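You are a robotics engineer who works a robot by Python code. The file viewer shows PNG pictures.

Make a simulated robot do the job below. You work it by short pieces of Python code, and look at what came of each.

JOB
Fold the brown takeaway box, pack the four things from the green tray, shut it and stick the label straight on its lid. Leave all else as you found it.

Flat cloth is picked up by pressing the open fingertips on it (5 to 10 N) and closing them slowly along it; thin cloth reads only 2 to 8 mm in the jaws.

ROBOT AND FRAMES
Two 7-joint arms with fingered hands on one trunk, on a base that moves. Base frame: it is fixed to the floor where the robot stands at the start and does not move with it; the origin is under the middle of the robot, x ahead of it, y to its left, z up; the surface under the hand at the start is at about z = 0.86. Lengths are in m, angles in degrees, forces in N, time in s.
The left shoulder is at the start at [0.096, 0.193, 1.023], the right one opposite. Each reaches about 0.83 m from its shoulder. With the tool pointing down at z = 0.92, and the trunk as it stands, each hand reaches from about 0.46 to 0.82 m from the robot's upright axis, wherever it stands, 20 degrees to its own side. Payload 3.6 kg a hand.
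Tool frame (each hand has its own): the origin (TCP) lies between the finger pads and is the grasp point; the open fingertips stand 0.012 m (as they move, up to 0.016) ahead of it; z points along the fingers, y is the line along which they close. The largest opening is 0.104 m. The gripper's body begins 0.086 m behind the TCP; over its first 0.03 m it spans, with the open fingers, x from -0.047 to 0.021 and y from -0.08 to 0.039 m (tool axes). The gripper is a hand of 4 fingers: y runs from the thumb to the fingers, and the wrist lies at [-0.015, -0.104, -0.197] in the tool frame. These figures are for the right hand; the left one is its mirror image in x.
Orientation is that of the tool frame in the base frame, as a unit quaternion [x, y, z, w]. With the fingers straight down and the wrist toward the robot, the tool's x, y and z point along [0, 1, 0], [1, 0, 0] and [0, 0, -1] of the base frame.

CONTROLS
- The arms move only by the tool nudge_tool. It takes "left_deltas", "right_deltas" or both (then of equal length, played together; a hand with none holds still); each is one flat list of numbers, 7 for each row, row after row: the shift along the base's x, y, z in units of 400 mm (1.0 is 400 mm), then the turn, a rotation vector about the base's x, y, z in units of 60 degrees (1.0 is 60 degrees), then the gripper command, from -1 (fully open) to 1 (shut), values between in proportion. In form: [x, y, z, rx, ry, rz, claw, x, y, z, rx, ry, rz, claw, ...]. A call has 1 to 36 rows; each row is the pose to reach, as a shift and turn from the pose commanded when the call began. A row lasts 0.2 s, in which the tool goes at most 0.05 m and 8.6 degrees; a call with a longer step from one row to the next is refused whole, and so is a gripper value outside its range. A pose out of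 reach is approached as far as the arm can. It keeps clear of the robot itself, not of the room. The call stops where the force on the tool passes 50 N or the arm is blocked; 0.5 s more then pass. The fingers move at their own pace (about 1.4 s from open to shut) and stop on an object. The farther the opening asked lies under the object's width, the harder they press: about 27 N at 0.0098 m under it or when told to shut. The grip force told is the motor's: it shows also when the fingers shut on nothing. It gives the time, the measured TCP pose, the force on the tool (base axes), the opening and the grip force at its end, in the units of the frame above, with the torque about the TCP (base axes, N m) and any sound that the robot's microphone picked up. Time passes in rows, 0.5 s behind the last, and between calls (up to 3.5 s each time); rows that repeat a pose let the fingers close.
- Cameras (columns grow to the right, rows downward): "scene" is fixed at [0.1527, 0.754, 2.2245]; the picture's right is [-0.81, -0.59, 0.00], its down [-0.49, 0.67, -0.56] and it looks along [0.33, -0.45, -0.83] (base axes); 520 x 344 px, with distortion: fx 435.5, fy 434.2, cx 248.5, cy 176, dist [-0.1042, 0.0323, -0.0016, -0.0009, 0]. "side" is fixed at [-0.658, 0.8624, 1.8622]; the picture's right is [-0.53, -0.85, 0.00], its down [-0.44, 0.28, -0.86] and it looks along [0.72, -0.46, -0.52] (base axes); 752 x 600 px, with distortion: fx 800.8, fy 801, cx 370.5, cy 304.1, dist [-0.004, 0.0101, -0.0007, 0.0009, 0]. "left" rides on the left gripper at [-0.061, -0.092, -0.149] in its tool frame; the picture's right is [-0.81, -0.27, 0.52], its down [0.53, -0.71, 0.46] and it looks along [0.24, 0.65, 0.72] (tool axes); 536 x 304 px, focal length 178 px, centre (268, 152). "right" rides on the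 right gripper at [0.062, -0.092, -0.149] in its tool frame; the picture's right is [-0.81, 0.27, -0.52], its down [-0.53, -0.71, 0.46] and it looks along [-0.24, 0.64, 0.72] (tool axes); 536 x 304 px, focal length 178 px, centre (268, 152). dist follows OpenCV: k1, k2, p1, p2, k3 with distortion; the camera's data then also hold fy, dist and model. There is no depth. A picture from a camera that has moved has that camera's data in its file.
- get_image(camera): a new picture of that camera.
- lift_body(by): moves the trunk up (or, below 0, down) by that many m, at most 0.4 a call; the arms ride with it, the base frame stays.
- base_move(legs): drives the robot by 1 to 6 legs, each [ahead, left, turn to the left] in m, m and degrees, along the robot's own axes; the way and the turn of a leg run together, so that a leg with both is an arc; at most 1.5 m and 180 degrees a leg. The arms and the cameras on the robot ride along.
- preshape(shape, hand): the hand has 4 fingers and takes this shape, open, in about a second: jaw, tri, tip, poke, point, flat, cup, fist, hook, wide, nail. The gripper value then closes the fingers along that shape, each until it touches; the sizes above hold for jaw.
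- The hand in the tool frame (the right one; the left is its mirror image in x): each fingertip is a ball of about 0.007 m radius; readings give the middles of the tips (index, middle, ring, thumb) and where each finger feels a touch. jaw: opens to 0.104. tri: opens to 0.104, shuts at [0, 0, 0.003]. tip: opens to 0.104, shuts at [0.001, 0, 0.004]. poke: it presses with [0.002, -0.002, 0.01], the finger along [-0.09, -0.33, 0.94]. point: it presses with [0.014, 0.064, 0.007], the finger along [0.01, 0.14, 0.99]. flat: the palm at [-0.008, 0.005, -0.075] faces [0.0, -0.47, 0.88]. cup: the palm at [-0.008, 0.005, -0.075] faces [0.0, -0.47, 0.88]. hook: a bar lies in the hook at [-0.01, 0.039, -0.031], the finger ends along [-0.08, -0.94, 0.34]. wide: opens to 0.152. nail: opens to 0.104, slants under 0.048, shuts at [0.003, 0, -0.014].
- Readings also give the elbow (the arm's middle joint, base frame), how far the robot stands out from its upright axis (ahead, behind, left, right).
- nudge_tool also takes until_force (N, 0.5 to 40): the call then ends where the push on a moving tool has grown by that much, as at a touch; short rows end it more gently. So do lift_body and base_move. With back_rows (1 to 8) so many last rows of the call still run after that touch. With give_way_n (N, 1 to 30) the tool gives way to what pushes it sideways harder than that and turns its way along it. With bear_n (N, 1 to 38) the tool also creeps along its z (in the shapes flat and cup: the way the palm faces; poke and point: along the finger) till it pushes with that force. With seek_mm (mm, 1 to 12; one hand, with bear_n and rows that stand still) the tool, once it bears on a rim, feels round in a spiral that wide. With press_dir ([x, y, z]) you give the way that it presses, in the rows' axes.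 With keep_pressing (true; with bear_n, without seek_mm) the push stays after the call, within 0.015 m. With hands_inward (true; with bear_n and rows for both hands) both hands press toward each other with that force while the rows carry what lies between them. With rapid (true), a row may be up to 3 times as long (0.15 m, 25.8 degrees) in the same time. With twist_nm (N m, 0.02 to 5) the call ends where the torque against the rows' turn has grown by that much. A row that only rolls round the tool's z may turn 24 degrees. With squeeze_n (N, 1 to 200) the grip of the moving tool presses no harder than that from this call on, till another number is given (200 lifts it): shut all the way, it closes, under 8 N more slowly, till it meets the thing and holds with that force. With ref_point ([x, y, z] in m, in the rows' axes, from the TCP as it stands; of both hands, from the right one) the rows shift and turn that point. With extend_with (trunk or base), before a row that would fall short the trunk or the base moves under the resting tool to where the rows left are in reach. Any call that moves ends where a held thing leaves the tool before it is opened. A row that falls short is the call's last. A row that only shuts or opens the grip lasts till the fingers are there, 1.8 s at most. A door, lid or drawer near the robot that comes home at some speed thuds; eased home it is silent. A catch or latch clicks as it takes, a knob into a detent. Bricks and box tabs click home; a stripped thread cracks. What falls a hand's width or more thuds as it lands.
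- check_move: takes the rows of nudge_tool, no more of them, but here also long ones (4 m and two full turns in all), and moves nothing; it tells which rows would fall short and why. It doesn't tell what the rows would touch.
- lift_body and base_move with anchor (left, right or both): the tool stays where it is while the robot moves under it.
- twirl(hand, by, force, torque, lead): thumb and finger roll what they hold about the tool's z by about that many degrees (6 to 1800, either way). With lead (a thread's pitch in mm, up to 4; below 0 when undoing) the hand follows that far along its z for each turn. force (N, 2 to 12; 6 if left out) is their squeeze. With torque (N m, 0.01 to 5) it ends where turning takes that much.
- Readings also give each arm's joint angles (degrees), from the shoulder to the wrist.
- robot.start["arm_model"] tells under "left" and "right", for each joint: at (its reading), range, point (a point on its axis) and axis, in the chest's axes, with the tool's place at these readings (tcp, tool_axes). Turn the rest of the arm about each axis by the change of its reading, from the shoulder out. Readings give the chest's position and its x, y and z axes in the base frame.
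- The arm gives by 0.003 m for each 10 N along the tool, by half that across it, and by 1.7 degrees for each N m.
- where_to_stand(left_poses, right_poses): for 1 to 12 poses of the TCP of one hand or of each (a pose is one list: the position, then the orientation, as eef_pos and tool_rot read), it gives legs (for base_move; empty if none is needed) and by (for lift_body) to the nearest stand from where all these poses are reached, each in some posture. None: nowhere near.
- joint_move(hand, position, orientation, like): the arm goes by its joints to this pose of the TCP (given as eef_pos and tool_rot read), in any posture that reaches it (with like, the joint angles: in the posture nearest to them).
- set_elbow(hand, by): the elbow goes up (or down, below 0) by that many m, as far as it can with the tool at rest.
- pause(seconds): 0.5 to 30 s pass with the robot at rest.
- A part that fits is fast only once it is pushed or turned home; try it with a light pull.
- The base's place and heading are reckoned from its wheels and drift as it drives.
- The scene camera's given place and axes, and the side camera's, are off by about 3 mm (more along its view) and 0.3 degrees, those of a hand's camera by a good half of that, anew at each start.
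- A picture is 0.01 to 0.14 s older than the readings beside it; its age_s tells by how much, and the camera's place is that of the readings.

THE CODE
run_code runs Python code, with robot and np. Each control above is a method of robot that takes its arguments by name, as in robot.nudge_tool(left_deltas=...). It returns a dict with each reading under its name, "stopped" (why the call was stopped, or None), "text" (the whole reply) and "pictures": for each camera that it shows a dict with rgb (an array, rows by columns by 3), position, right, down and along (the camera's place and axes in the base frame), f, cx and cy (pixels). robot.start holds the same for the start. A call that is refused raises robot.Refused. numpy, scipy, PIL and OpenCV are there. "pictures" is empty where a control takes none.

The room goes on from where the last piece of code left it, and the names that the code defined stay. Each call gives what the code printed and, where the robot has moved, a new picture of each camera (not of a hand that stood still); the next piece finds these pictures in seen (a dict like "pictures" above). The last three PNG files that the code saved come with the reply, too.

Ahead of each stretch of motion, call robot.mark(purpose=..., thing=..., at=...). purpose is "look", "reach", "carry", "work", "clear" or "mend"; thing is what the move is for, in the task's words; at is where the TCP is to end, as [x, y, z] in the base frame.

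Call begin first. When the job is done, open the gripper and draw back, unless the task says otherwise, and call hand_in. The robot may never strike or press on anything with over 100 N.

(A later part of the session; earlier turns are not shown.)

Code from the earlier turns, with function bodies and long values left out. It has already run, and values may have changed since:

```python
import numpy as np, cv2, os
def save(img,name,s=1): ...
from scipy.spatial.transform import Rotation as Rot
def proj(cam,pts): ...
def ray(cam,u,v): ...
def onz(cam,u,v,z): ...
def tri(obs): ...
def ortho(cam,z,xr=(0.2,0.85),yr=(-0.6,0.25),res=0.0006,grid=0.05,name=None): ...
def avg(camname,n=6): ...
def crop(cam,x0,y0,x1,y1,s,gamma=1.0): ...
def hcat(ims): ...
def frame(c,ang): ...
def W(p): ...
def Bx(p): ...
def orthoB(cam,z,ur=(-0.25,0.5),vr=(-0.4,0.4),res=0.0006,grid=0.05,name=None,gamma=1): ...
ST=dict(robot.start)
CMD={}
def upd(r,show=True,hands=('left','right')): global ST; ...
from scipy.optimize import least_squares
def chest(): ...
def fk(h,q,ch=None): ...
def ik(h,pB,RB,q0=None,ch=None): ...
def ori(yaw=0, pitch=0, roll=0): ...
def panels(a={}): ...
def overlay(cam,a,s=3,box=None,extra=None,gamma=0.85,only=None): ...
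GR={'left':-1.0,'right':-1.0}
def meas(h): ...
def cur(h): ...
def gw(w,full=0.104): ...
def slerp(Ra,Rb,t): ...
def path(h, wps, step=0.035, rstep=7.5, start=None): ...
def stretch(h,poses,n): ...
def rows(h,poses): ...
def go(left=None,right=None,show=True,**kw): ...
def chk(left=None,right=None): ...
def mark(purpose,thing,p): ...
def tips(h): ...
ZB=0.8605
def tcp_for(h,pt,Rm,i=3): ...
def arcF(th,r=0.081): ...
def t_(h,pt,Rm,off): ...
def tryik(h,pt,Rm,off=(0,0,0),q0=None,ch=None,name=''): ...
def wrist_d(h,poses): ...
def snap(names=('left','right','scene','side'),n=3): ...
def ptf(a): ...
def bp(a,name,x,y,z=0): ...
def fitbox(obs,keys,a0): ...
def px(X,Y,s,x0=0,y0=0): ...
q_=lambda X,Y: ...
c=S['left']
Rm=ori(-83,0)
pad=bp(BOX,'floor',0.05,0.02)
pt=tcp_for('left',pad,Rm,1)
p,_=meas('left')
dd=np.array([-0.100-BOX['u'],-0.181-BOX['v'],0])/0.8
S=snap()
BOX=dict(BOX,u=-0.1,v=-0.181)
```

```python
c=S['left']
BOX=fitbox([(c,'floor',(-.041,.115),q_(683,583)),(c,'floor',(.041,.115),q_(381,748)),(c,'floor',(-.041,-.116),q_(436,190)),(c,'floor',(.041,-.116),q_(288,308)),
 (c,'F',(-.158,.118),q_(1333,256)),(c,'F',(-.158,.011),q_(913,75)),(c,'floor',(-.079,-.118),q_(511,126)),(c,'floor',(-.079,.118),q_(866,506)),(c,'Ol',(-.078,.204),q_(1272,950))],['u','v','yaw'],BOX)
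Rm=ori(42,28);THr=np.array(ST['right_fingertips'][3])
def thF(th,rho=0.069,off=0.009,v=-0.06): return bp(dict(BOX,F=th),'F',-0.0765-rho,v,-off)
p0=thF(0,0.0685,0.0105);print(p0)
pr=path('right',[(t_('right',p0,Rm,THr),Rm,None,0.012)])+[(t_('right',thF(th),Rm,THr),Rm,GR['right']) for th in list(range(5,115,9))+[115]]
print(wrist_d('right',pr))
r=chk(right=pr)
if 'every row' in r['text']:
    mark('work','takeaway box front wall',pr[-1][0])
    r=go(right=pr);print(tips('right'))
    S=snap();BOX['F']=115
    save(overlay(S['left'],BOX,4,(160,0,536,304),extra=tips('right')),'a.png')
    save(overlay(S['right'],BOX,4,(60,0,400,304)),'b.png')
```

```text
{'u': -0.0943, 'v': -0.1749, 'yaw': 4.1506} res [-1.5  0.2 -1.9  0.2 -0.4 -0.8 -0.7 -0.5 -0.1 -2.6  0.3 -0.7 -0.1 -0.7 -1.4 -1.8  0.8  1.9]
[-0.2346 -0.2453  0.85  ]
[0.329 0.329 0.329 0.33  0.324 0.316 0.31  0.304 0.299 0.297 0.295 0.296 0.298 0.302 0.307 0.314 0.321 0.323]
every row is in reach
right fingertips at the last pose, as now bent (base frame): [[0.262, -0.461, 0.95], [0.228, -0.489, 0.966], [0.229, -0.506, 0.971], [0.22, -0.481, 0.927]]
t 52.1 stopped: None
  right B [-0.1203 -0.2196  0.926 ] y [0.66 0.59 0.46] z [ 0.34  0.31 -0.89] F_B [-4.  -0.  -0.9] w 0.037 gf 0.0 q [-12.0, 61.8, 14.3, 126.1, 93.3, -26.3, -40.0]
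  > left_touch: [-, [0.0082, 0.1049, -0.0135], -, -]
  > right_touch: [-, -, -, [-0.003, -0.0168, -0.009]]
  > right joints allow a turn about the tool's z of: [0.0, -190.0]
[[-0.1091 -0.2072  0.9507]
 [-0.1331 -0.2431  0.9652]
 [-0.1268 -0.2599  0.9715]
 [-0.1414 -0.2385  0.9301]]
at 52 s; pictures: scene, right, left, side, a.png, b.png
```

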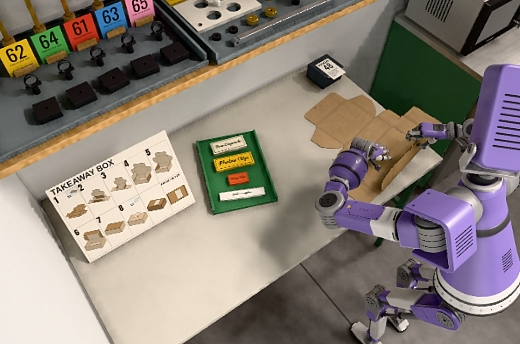

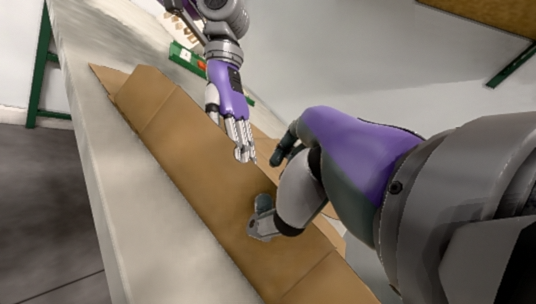

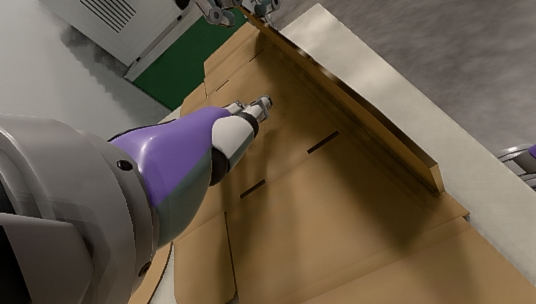

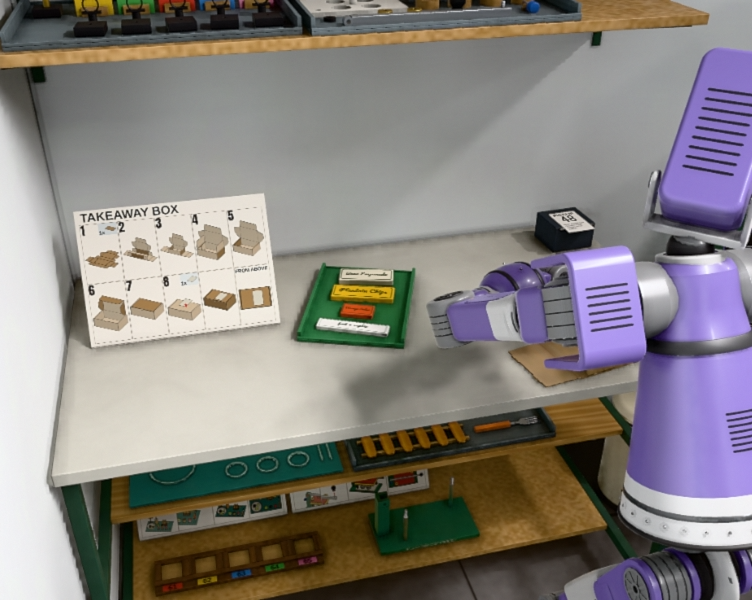

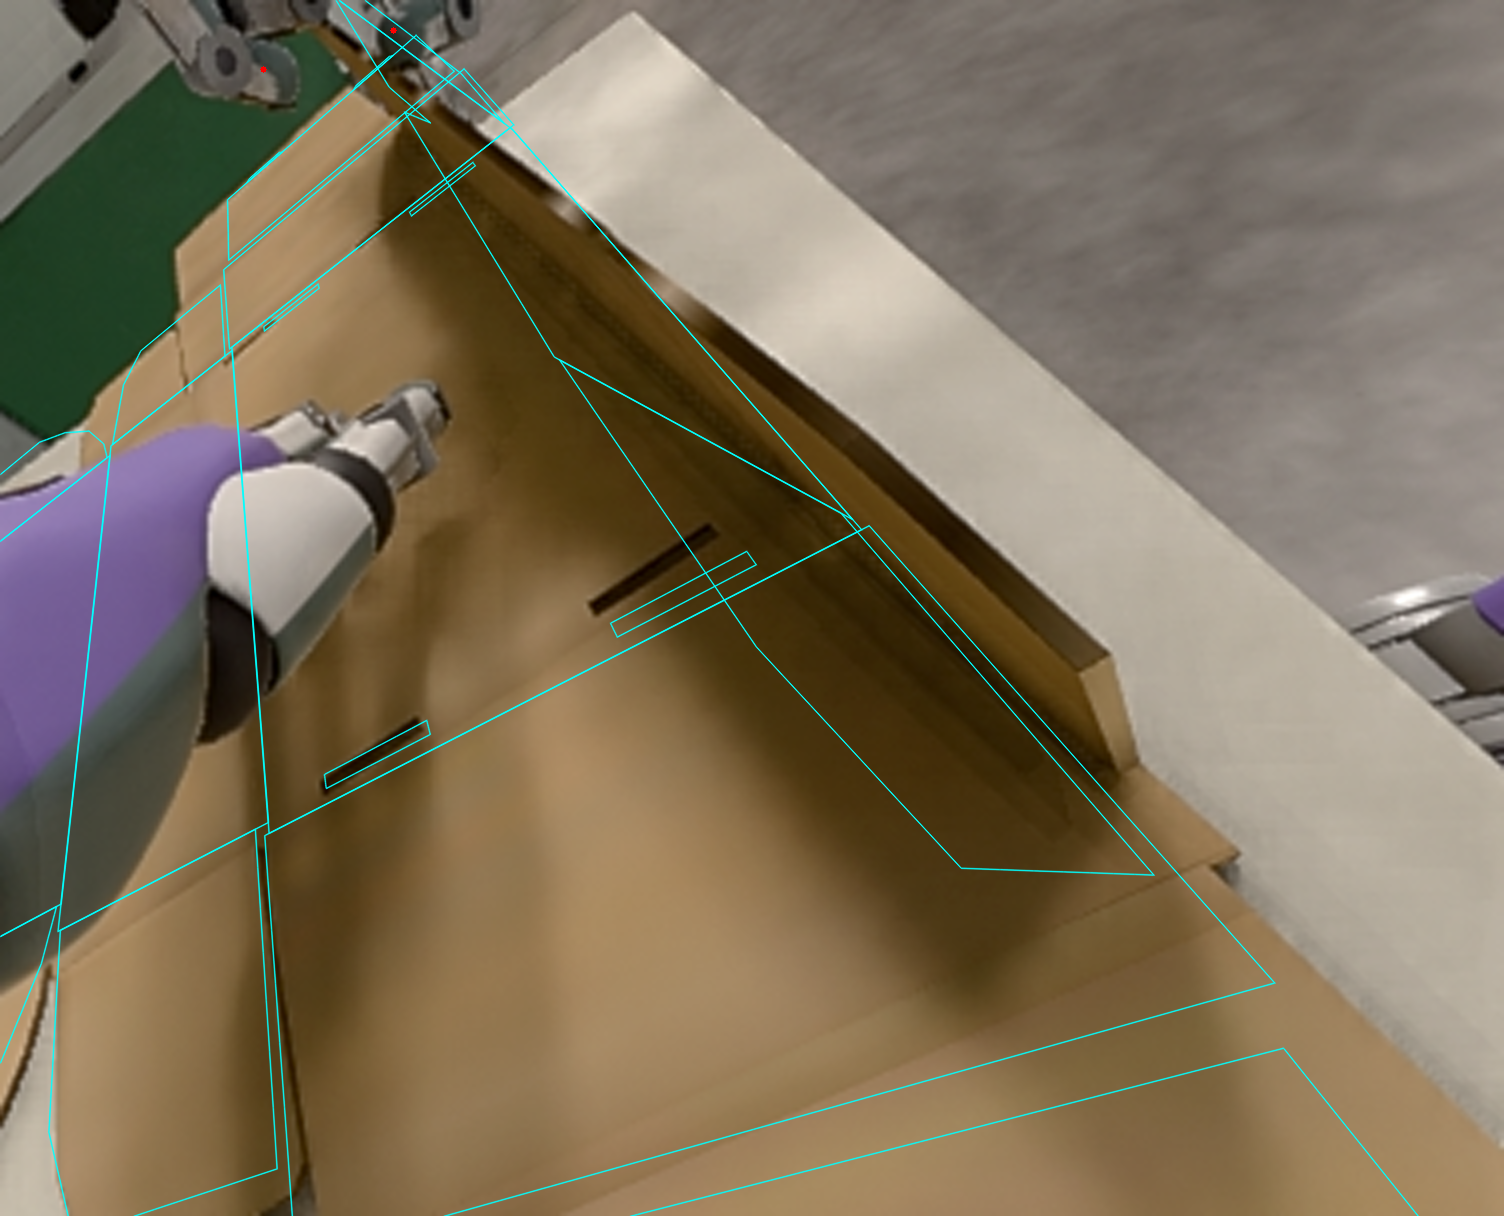

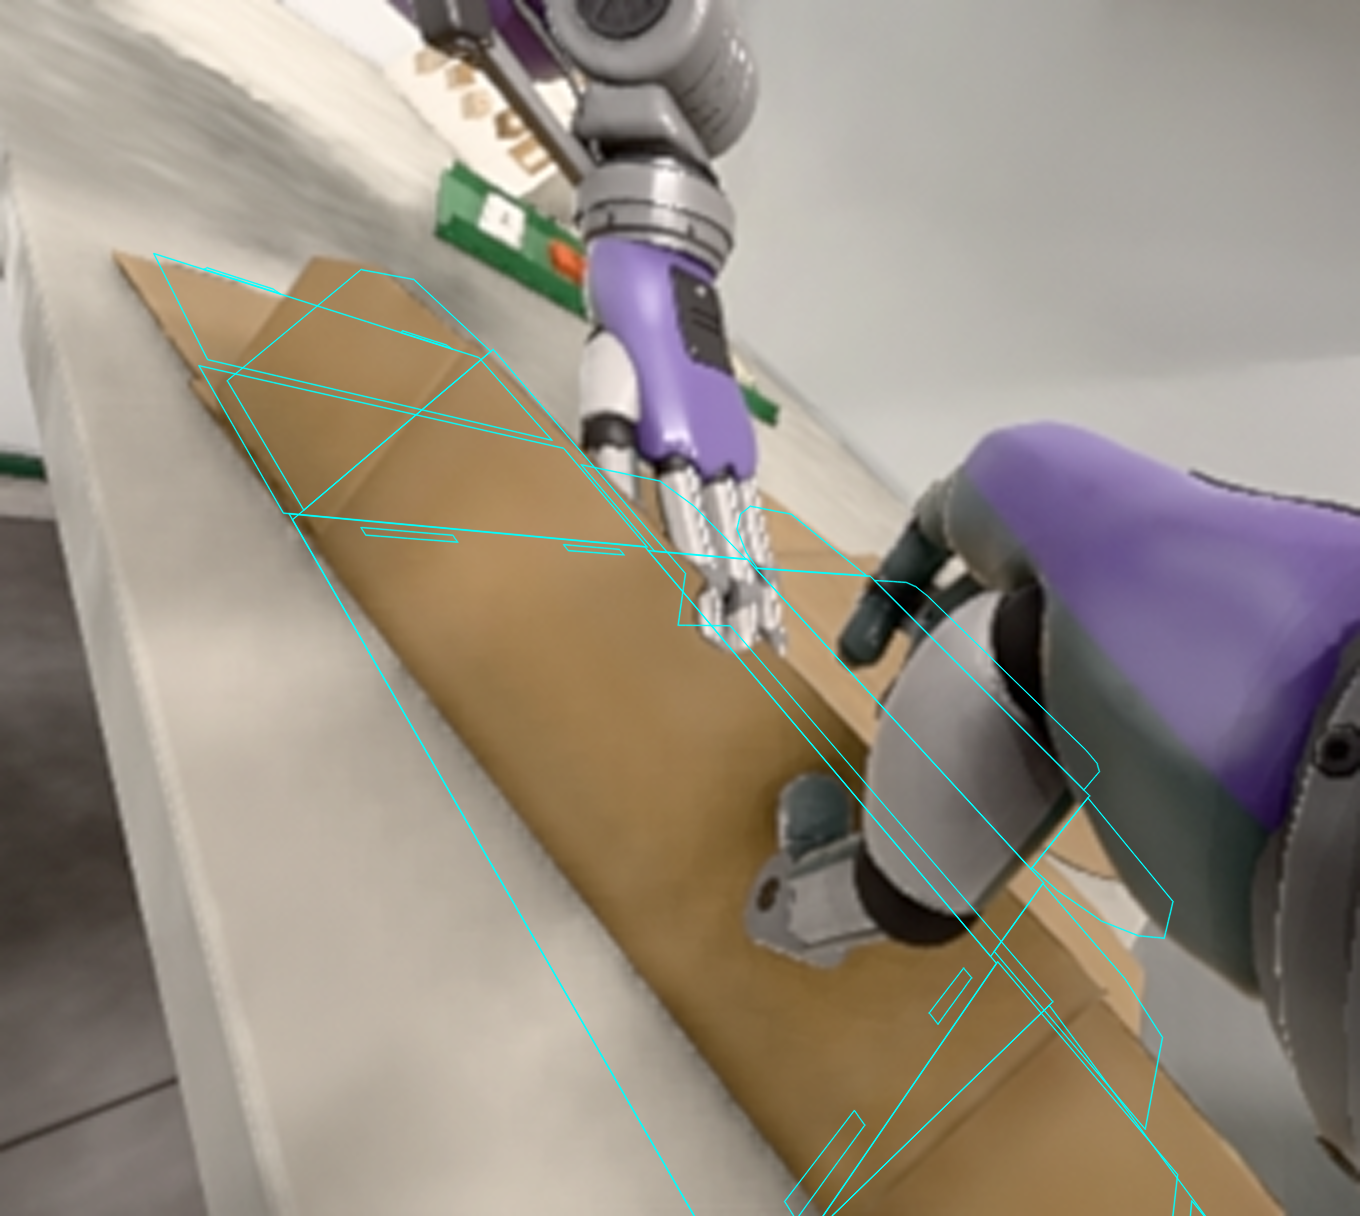

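```python
c=S['left'];d=S['right'];w_=lambda X,Y:px(X,Y,4,60,0)
BOX=fitbox([(c,'floor',(-.041,.115),q_(653,568)),(c,'floor',(.041,.115),q_(373,755)),(c,'Ol',(-.078,.204),q_(1241,855)),(c,'Nr',(.071,-.29),q_(176,249)),(c,'floor',(.079,-.118),q_(188,390)),
 (d,'Nl',(-.071,.29),w_(113,250)),(d,'Ol',(-.078,.204),w_(190,382)),(d,'F',(-.158,.118),w_(478,338)),(d,'F',(-.158,-.118),w_(1103,990)),(d,'EFl',(-.141,.19),w_(313,257)),(c,'EFl',(-.141,.19),q_(1095,662))],['u','v','yaw','F','EFl'],BOX)
print(ST['left_wrist_force'],tips('left'))
Fmax=BOX['F']
pr=[(t_('right',thF(th),Rm,THr),Rm,GR['right']) for th in (Fmax-8,Fmax-18,Fmax-28,Fmax-38,Fmax-48)]
mark('work','takeaway box front wall',pr[-1][0])
r=go(right=pr)
S=snap();BOX['F']=65
save(overlay(S['left'],BOX,4,(160,0,536,304),extra=tips('right')),'a.png')
save(overlay(S['right'],BOX,4,(60,0,400,304)),'b.png')
```

```text
{'u': -0.0803, 'v': -0.1773, 'yaw': 10.0586, 'F': 105.1298, 'EFl': -1.5487} res [ 0.7  1.2 -0.7  1.   0.9  2.1  0.2 -0.4  0.2  0.2 -1.1  0.5 -1.2 -0.5  0.7  0.9  2.9  1.   1.8 -1.2 -0.4 -1.1]
[3.9, -2.5, 7.3] [[-0.0722 -0.1563  0.8737]
 [-0.0503 -0.1613  0.8668]
 [-0.027  -0.1506  0.8727]
 [-0.1052 -0.1209  0.8949]]
t 53.6 stopped: None
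  right B [-0.1627 -0.2387  0.9147] y [0.66 0.59 0.47] z [ 0.35  0.31 -0.88] F_B [-0.9  0.3  0.7] w 0.0369 gf 0.0 q [-22.9, 51.9, 25.3, 127.9, 100.2, -32.8, -53.3]
  > left_touch: [-, [0.0103, 0.1058, -0.0141], -, -]
  > right_touch: [-, -, -, [-0.0026, -0.0187, -0.0159]]
  > right joints allow a turn about the tool's z of: [10.0, -190.0]
at 54 s; pictures: scene, right, side, a.png, b.png
```

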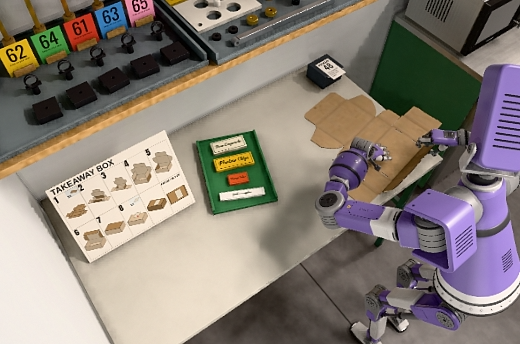

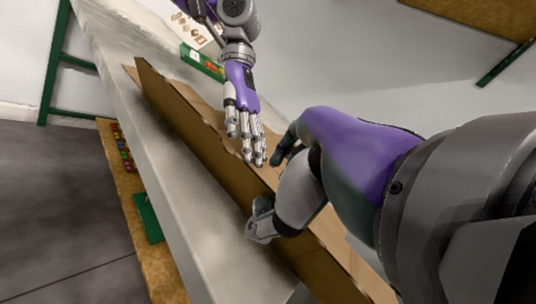

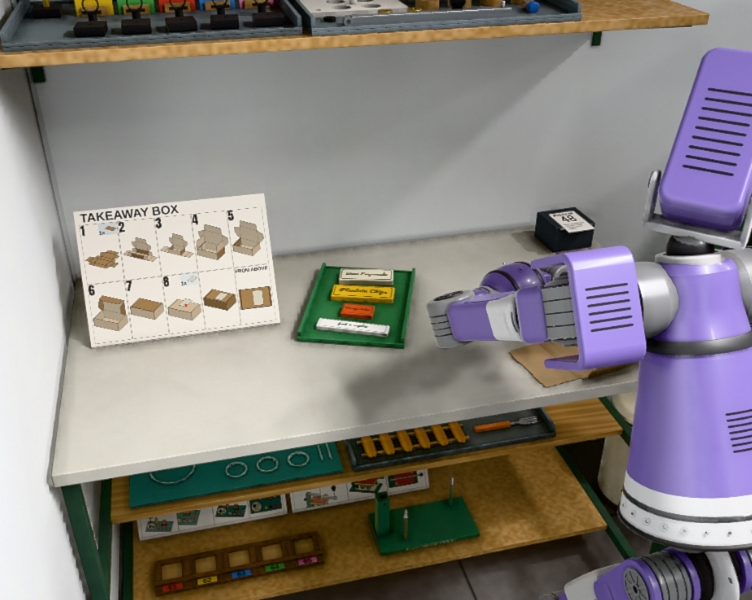

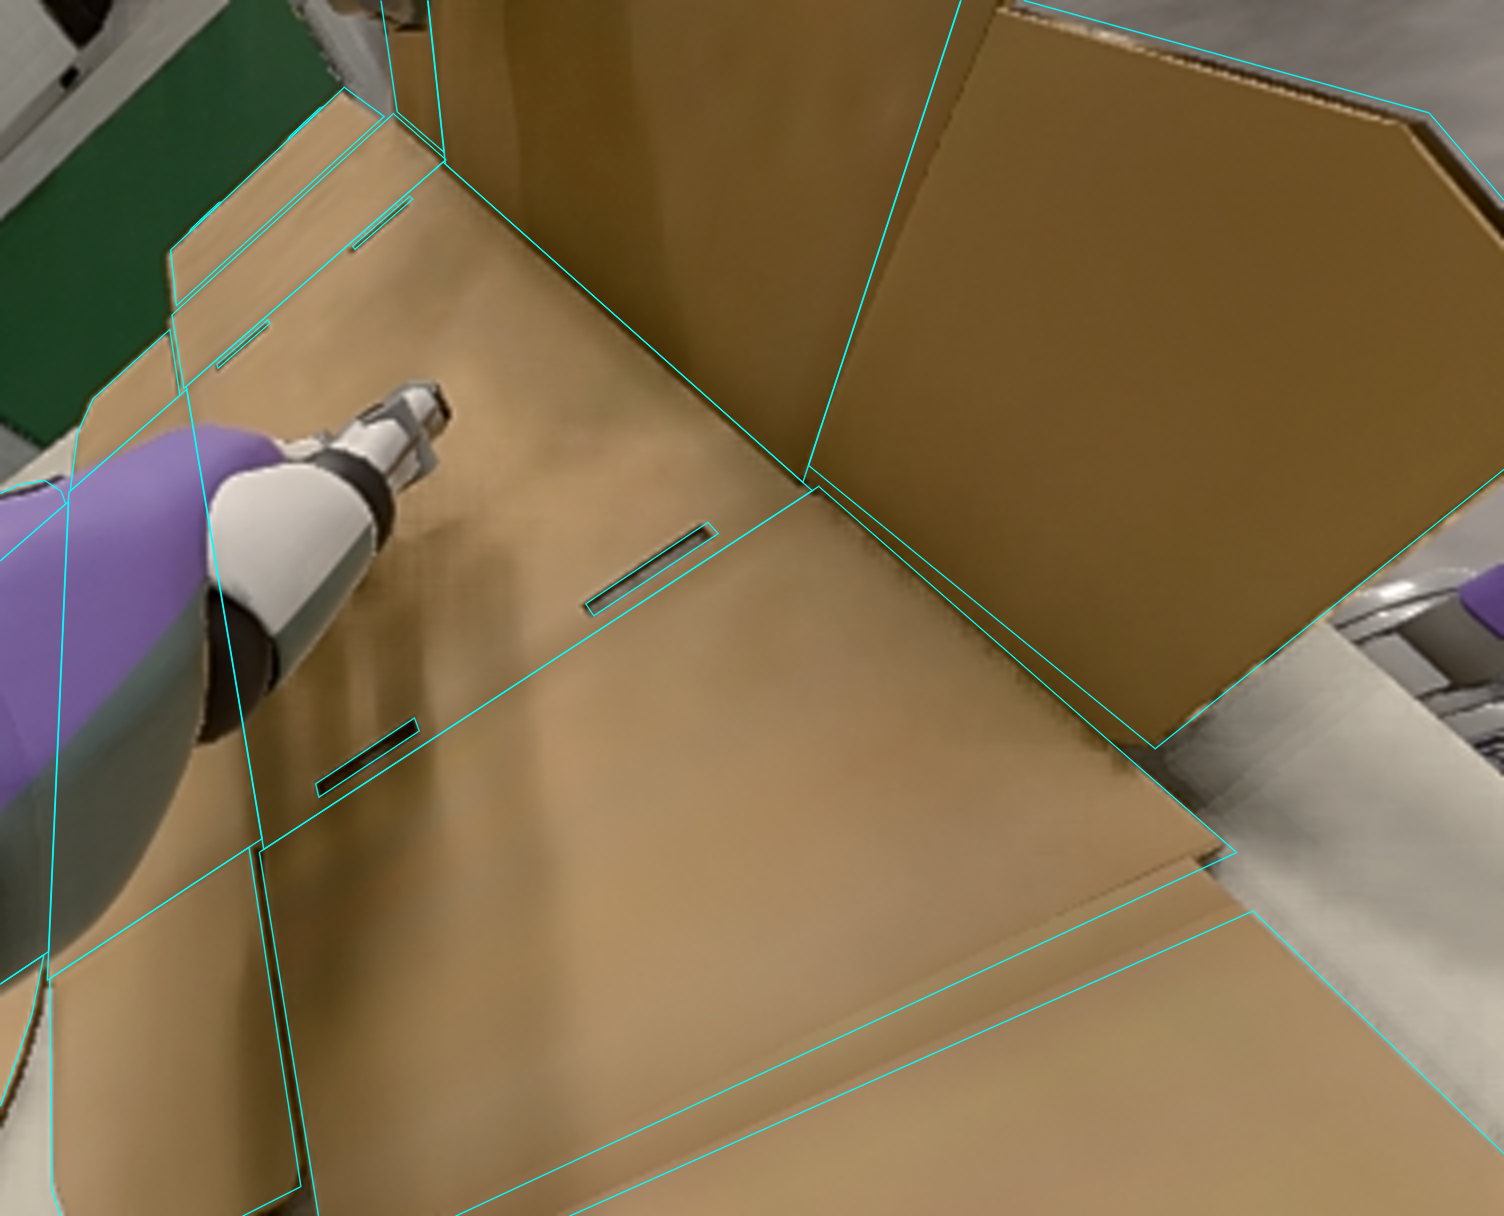

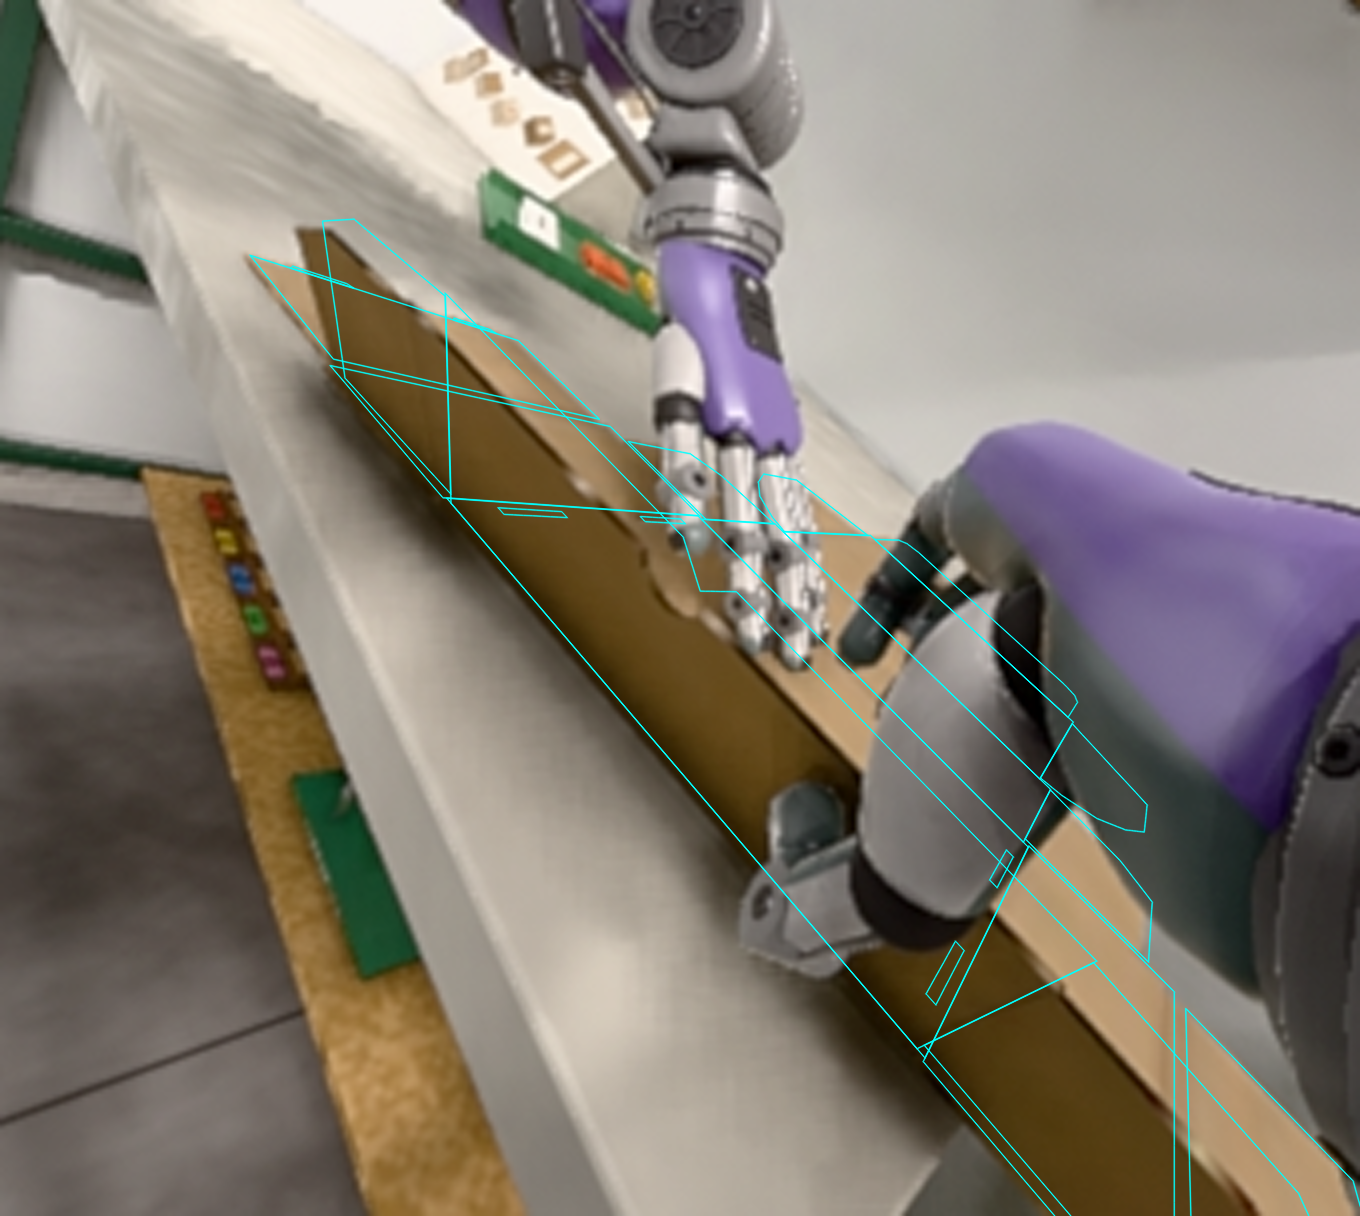

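```python
d=S['right']
BOX=fitbox([(d,'EFl',(-.141,.19),w_(298,229)),(d,'F',(-.158,.011),w_(643,548)),(d,'F',(-.158,-.011),w_(700,612))],['F'],BOX)
pad=tips('left')[1];pl0,Rl0=meas('left');offL=Rl0.T@(pad-pl0)
pl=[(pad-ori(y,0)@offL,ori(y,0),GR['left']) for y in (-89,-95,-101,-107,-113)]
chk(left=pl)
mark('work','takeaway box floor',pl[-1][0])
r=go(left=pl+[pl[-1]]*2,bear_n=13,press_dir=[0,0,-1]);print(tips('left'))
S=snap(('left','right'))
save(overlay(S['left'],BOX,4,(160,0,536,304),extra=tips('right')),'a.png')
save(overlay(S['right'],BOX,4,(60,0,400,304)),'b.png')
```

```text
{'F': 57.4332} res [-1.2 -1.2  0.4  0.7  1.   0.5]
every row is in reach
left fingertips at the last pose, as now bent (base frame): [[0.32, -0.412, 0.864], [0.327, -0.435, 0.862], [0.35, -0.444, 0.867], [0.322, -0.365, 0.891]]
t 55.5 stopped: None
  left B [-0.0199 -0.0611  0.844 ] y [-0.39 -0.92  0.02] z [-0.01 -0.01 -1.  ] F_B [ 2.1  3.1 12. ] w 0.0 gf 0.0 q [85.4, 7.2, -73.9, 56.0, 97.2, -71.4, -74.5]
  > left_mean force: [3.17, 2.24, 11.05]
  > left_touch: [-, [0.0098, 0.1068, -0.0171], -, -]
  > right_mean force: [-0.29, -0.02, -0.47]
  > right_touch: [-, -, -, [-0.0022, -0.0192, -0.016]]
  > left joints allow a turn about the tool's z of: [30.0, -190.0]
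[[-0.0675 -0.1448  0.8695]
 [-0.0527 -0.164   0.8667]
 [-0.0265 -0.1636  0.8694]
 [-0.078  -0.0978  0.8917]]
at 55 s; pictures: scene, left, side, a.png, b.png
```

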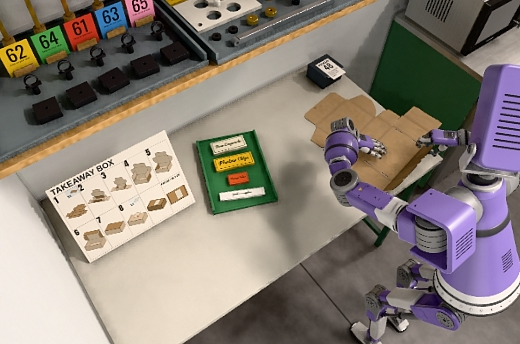

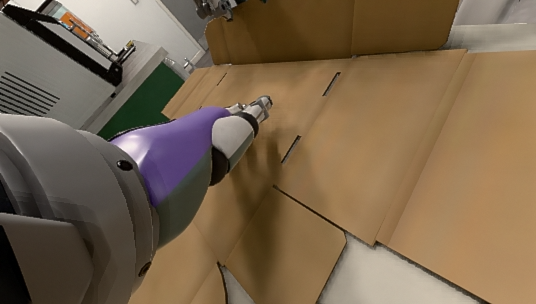

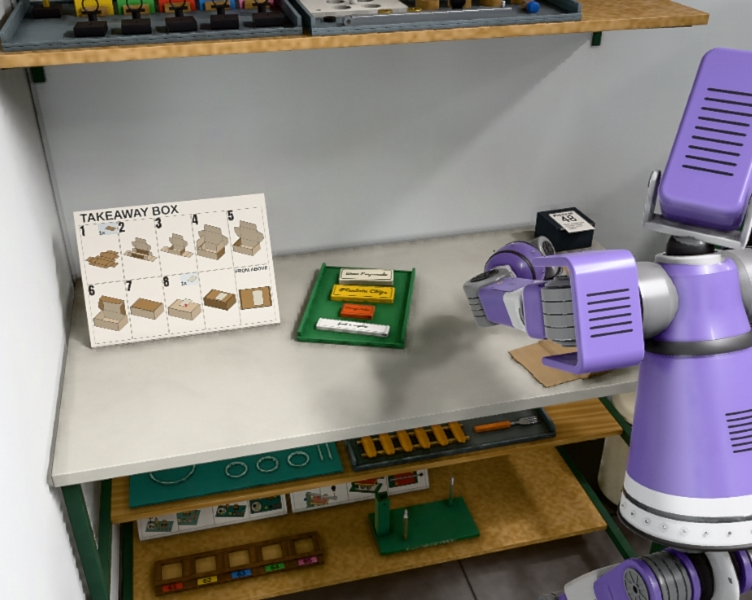

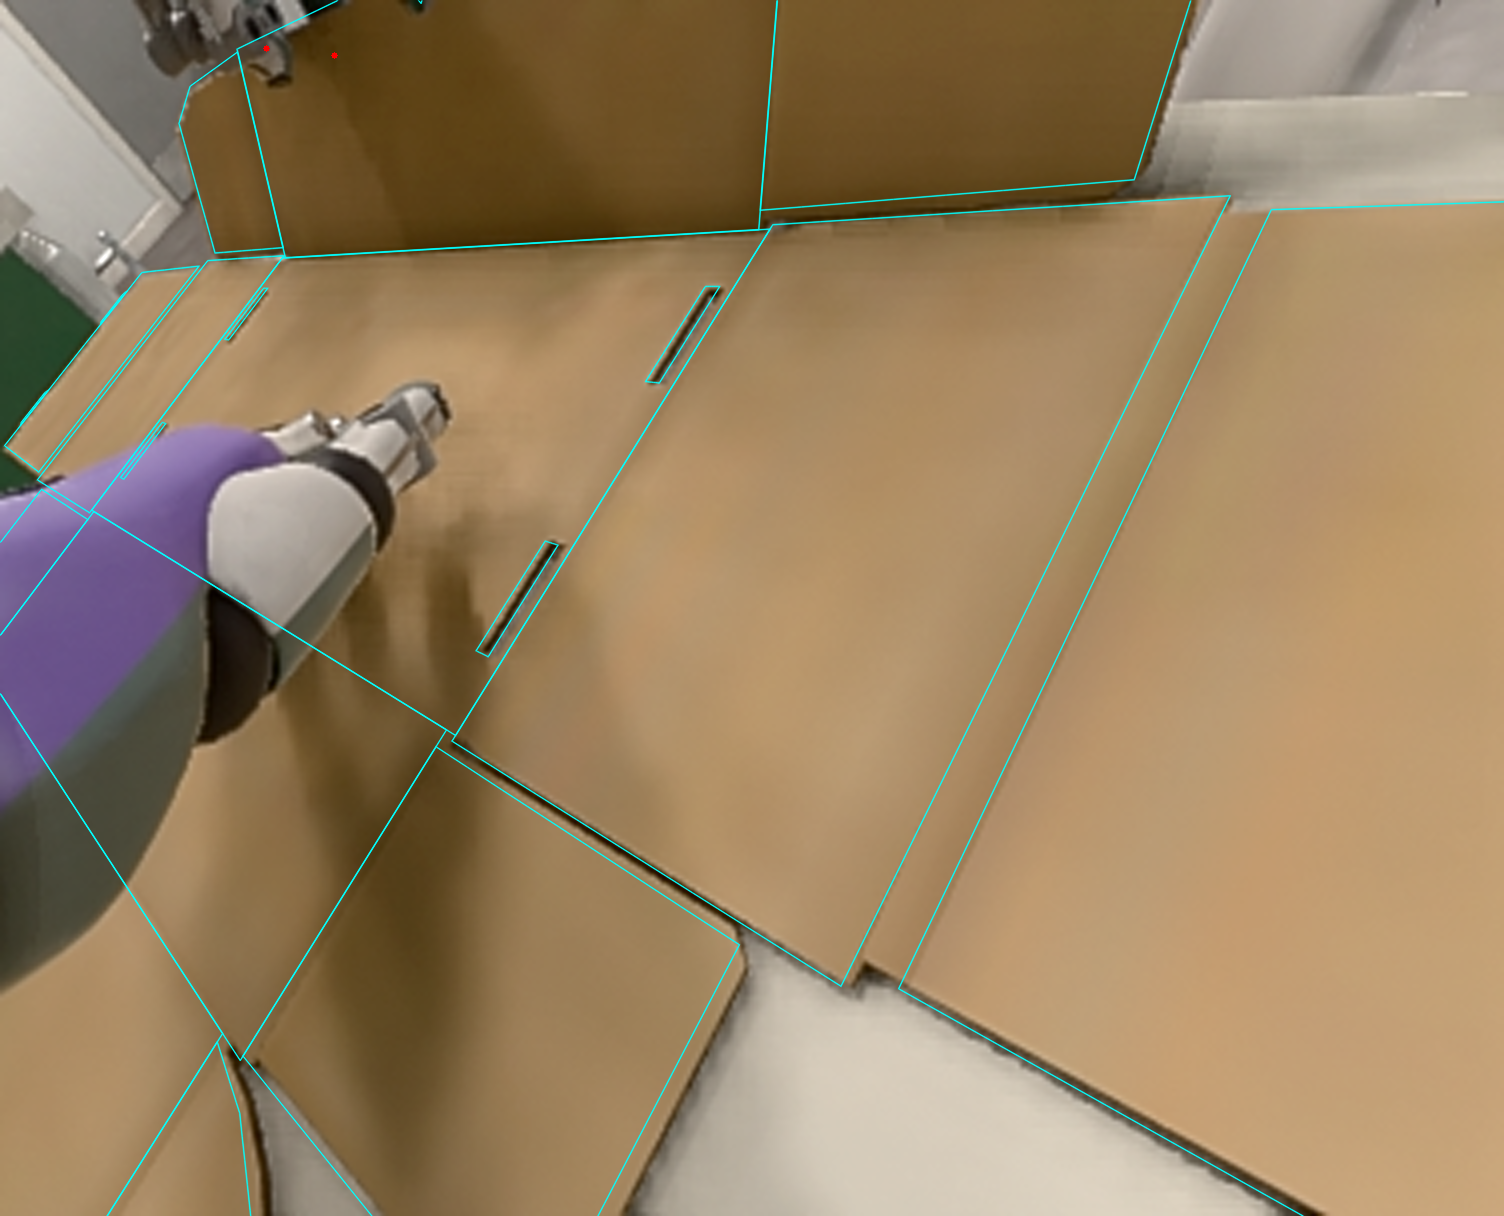

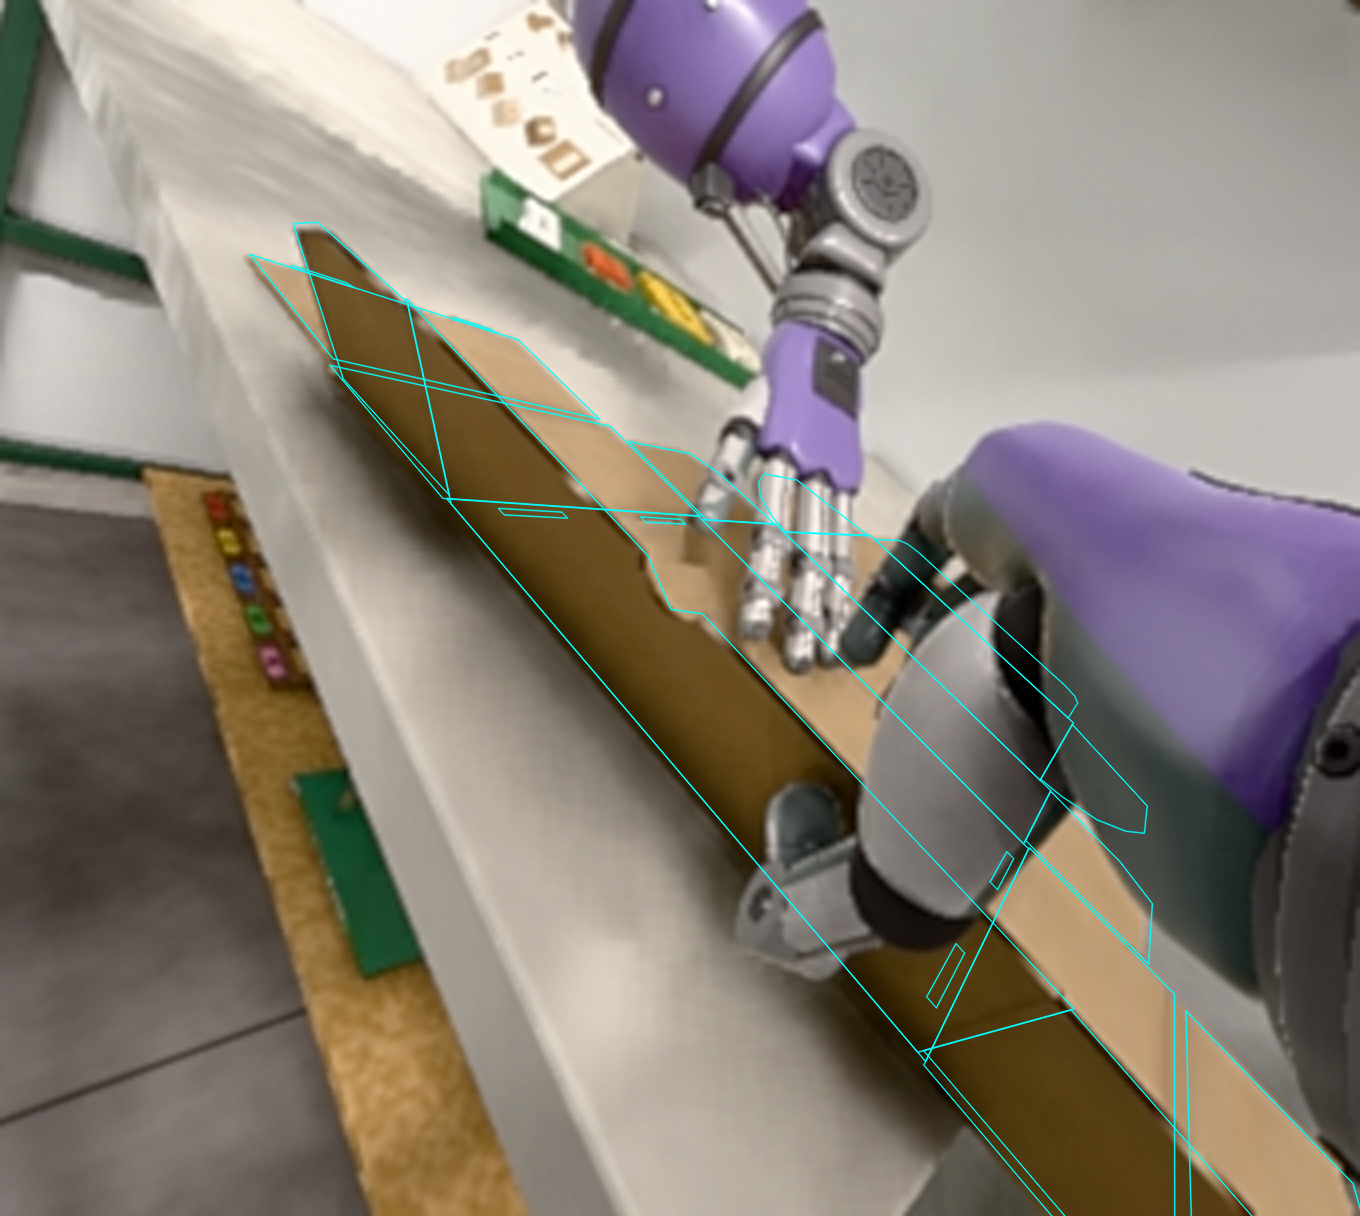

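```python
def poseF(th):
    t=np.clip((th-90)/70,0,1);Rm=ori(42-14*t,28-16*t)
    v=-0.06+0.015*np.clip((th-57)/30,0,1)
    return (t_('right',thF(th,0.069,0.0105,v),Rm,THr),Rm,GR['right'])
pr=[poseF(th) for th in (65,77,90,103,115,126,136)]
pr2=[poseF(th) for th in (145,153,161,168,168,168)]
chk(right=pr+pr2)
mark('work','takeaway box front wall',pr2[-1][0])
r=go(right=pr);print(ST['left_wrist_force'])
S=snap(('left','right'),1);BOX['F']=136
A=overlay(S['right'],BOX,3,(60,0,400,304))
r=go(right=pr2)
S=snap(('left','right'));BOX['F']=168
save(overlay(S['left'],BOX,4,(160,0,536,304),extra=tips('right')),'a.png')
save(hcat([A,overlay(S['right'],BOX,3,(60,0,400,304))]),'b.png')
```

```text
every row is in reach
right fingertips at the last pose, as now bent (base frame): [[0.334, -0.476, 0.895], [0.3, -0.493, 0.921], [0.299, -0.51, 0.928], [0.284, -0.486, 0.885]]
t 57.4 stopped: None
  right B [-0.078 -0.212  0.912] y [0.81 0.51 0.29] z [ 0.25  0.16 -0.96] F_B [-4.  -0.6  1.3] w 0.0373 gf 0.1 q [12.6, 60.5, -4.8, 125.9, 56.2, -40.4, 0.9]
  > left_touch: [-, [0.0102, 0.1064, -0.0165], -, -]
  > right_touch: [-, -, -, [-0.001, -0.021, -0.0073]]
  > right joints allow a turn about the tool's z of: [130.0, -200.0]
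[1.4, -0.1, 12.7]
t 59.1 stopped: None
  right B [-0.06   -0.2126  0.8939] y [0.87 0.45 0.21] z [ 0.19  0.09 -0.98] F_B [-22.6  -8.2  38.9] w 0.037 gf 0.0 q [23.2, 54.4, -12.1, 122.1, 48.2, -51.2, 6.7]
  > left_mean force: [6.63, 0.15, 12.77]
  > left_touch: [-, [0.0141, 0.1049, -0.015], -, -]
  > right_mean force: [-24.23, -0.31, 37.73]
  > right_touch: [-, -, -, [-0.0017, -0.017, -0.011]]
  > right joints allow a turn about the tool's z of: [140.0, -200.0]
at 59 s; pictures: scene, right, side, a.png
```

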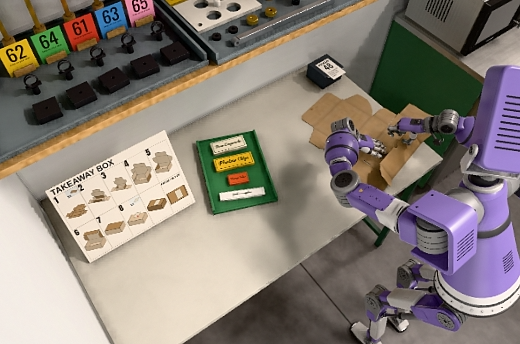

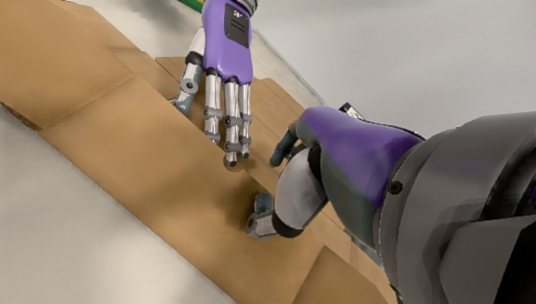

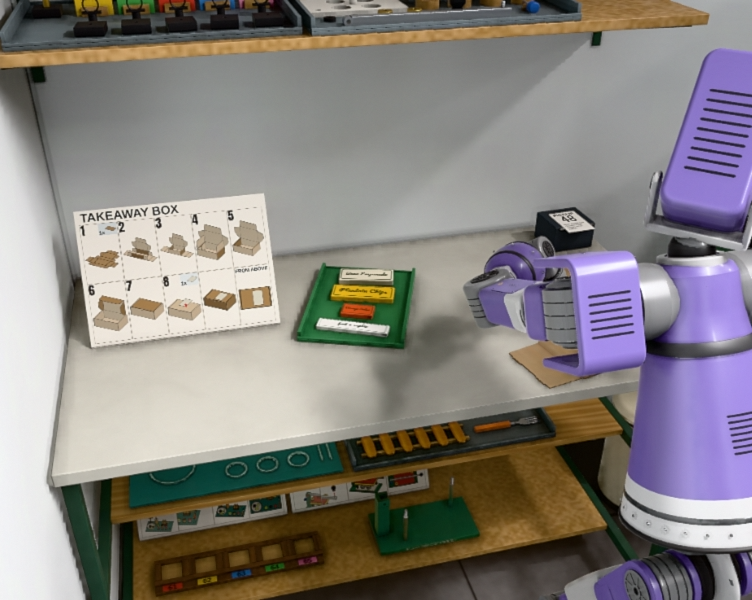

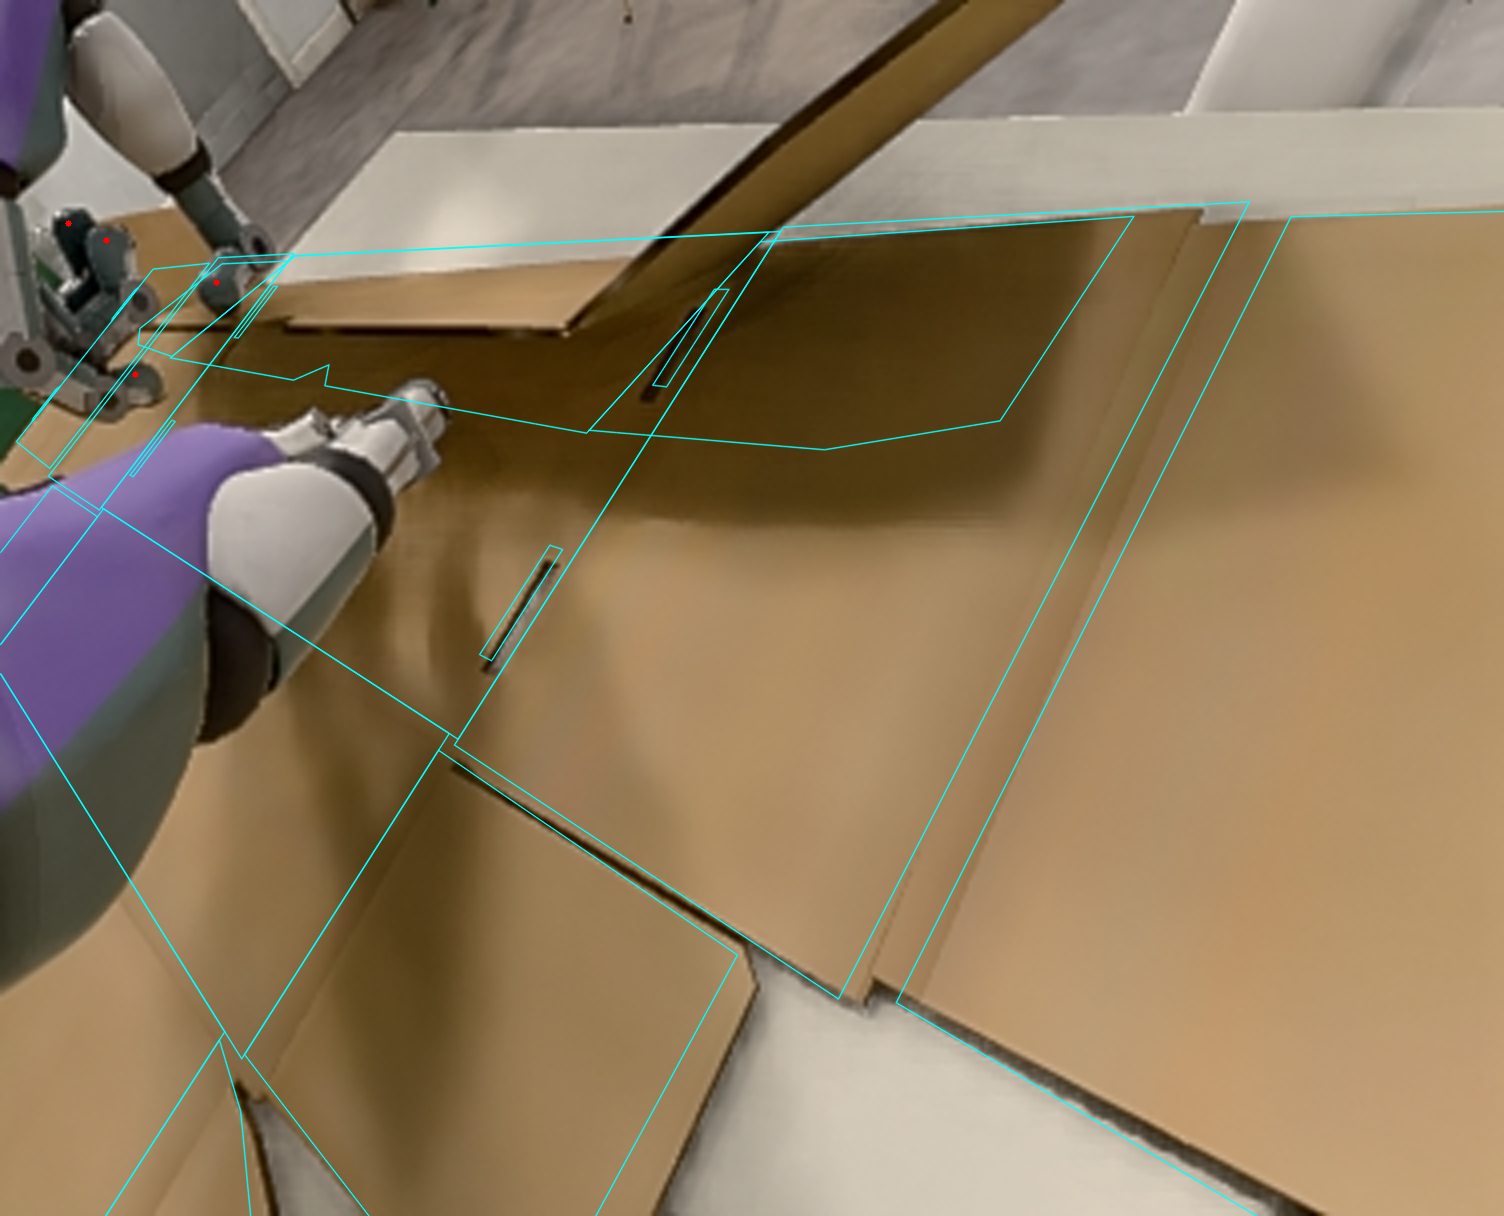

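```python
Shard=S
CMD['right']=(pr2[-1][0],pr2[-1][1])
def cur(h):
    p,Rm=meas(h)
    if h in CMD:
        pc,Rc=CMD[h]
        if np.linalg.norm(pc-p)<0.02 and Rot.from_matrix(Rc@Rm.T).magnitude()<np.radians(5): return pc.copy(),Rc.copy()
    return p,Rm
pr=[poseF(th) for th in (158,146,134,121,108,95,82,70)]
mark('clear','takeaway box front wall',pr[-1][0])
r=go(right=pr)
S=snap(('left','right'));BOX['F']=80
save(overlay(S['left'],BOX,4,(160,0,536,304),extra=tips('right')),'a.png')
save(overlay(S['right'],BOX,4,(60,0,400,304)),'b.png')
save(overlay(Shard['right'],dict(BOX,F=150),3,(0,0,450,304)),'c.png')
```

```text
t 61.2 stopped: None
  right B [-0.1542 -0.2295  0.9217] y [0.66 0.59 0.47] z [ 0.34  0.31 -0.89] F_B [ 0. -1.  0.] w 0.0378 gf 0.1 q [-26.0, 60.2, 24.3, 128.9, 102.0, -24.4, -50.4]
  > left_touch: [-, [0.0096, 0.1066, -0.0151], -, -]
  > right joints allow a turn about the tool's z of: [0.0, -190.0]
at 61 s; pictures: scene, right, side, a.png, b.png, c.png
```

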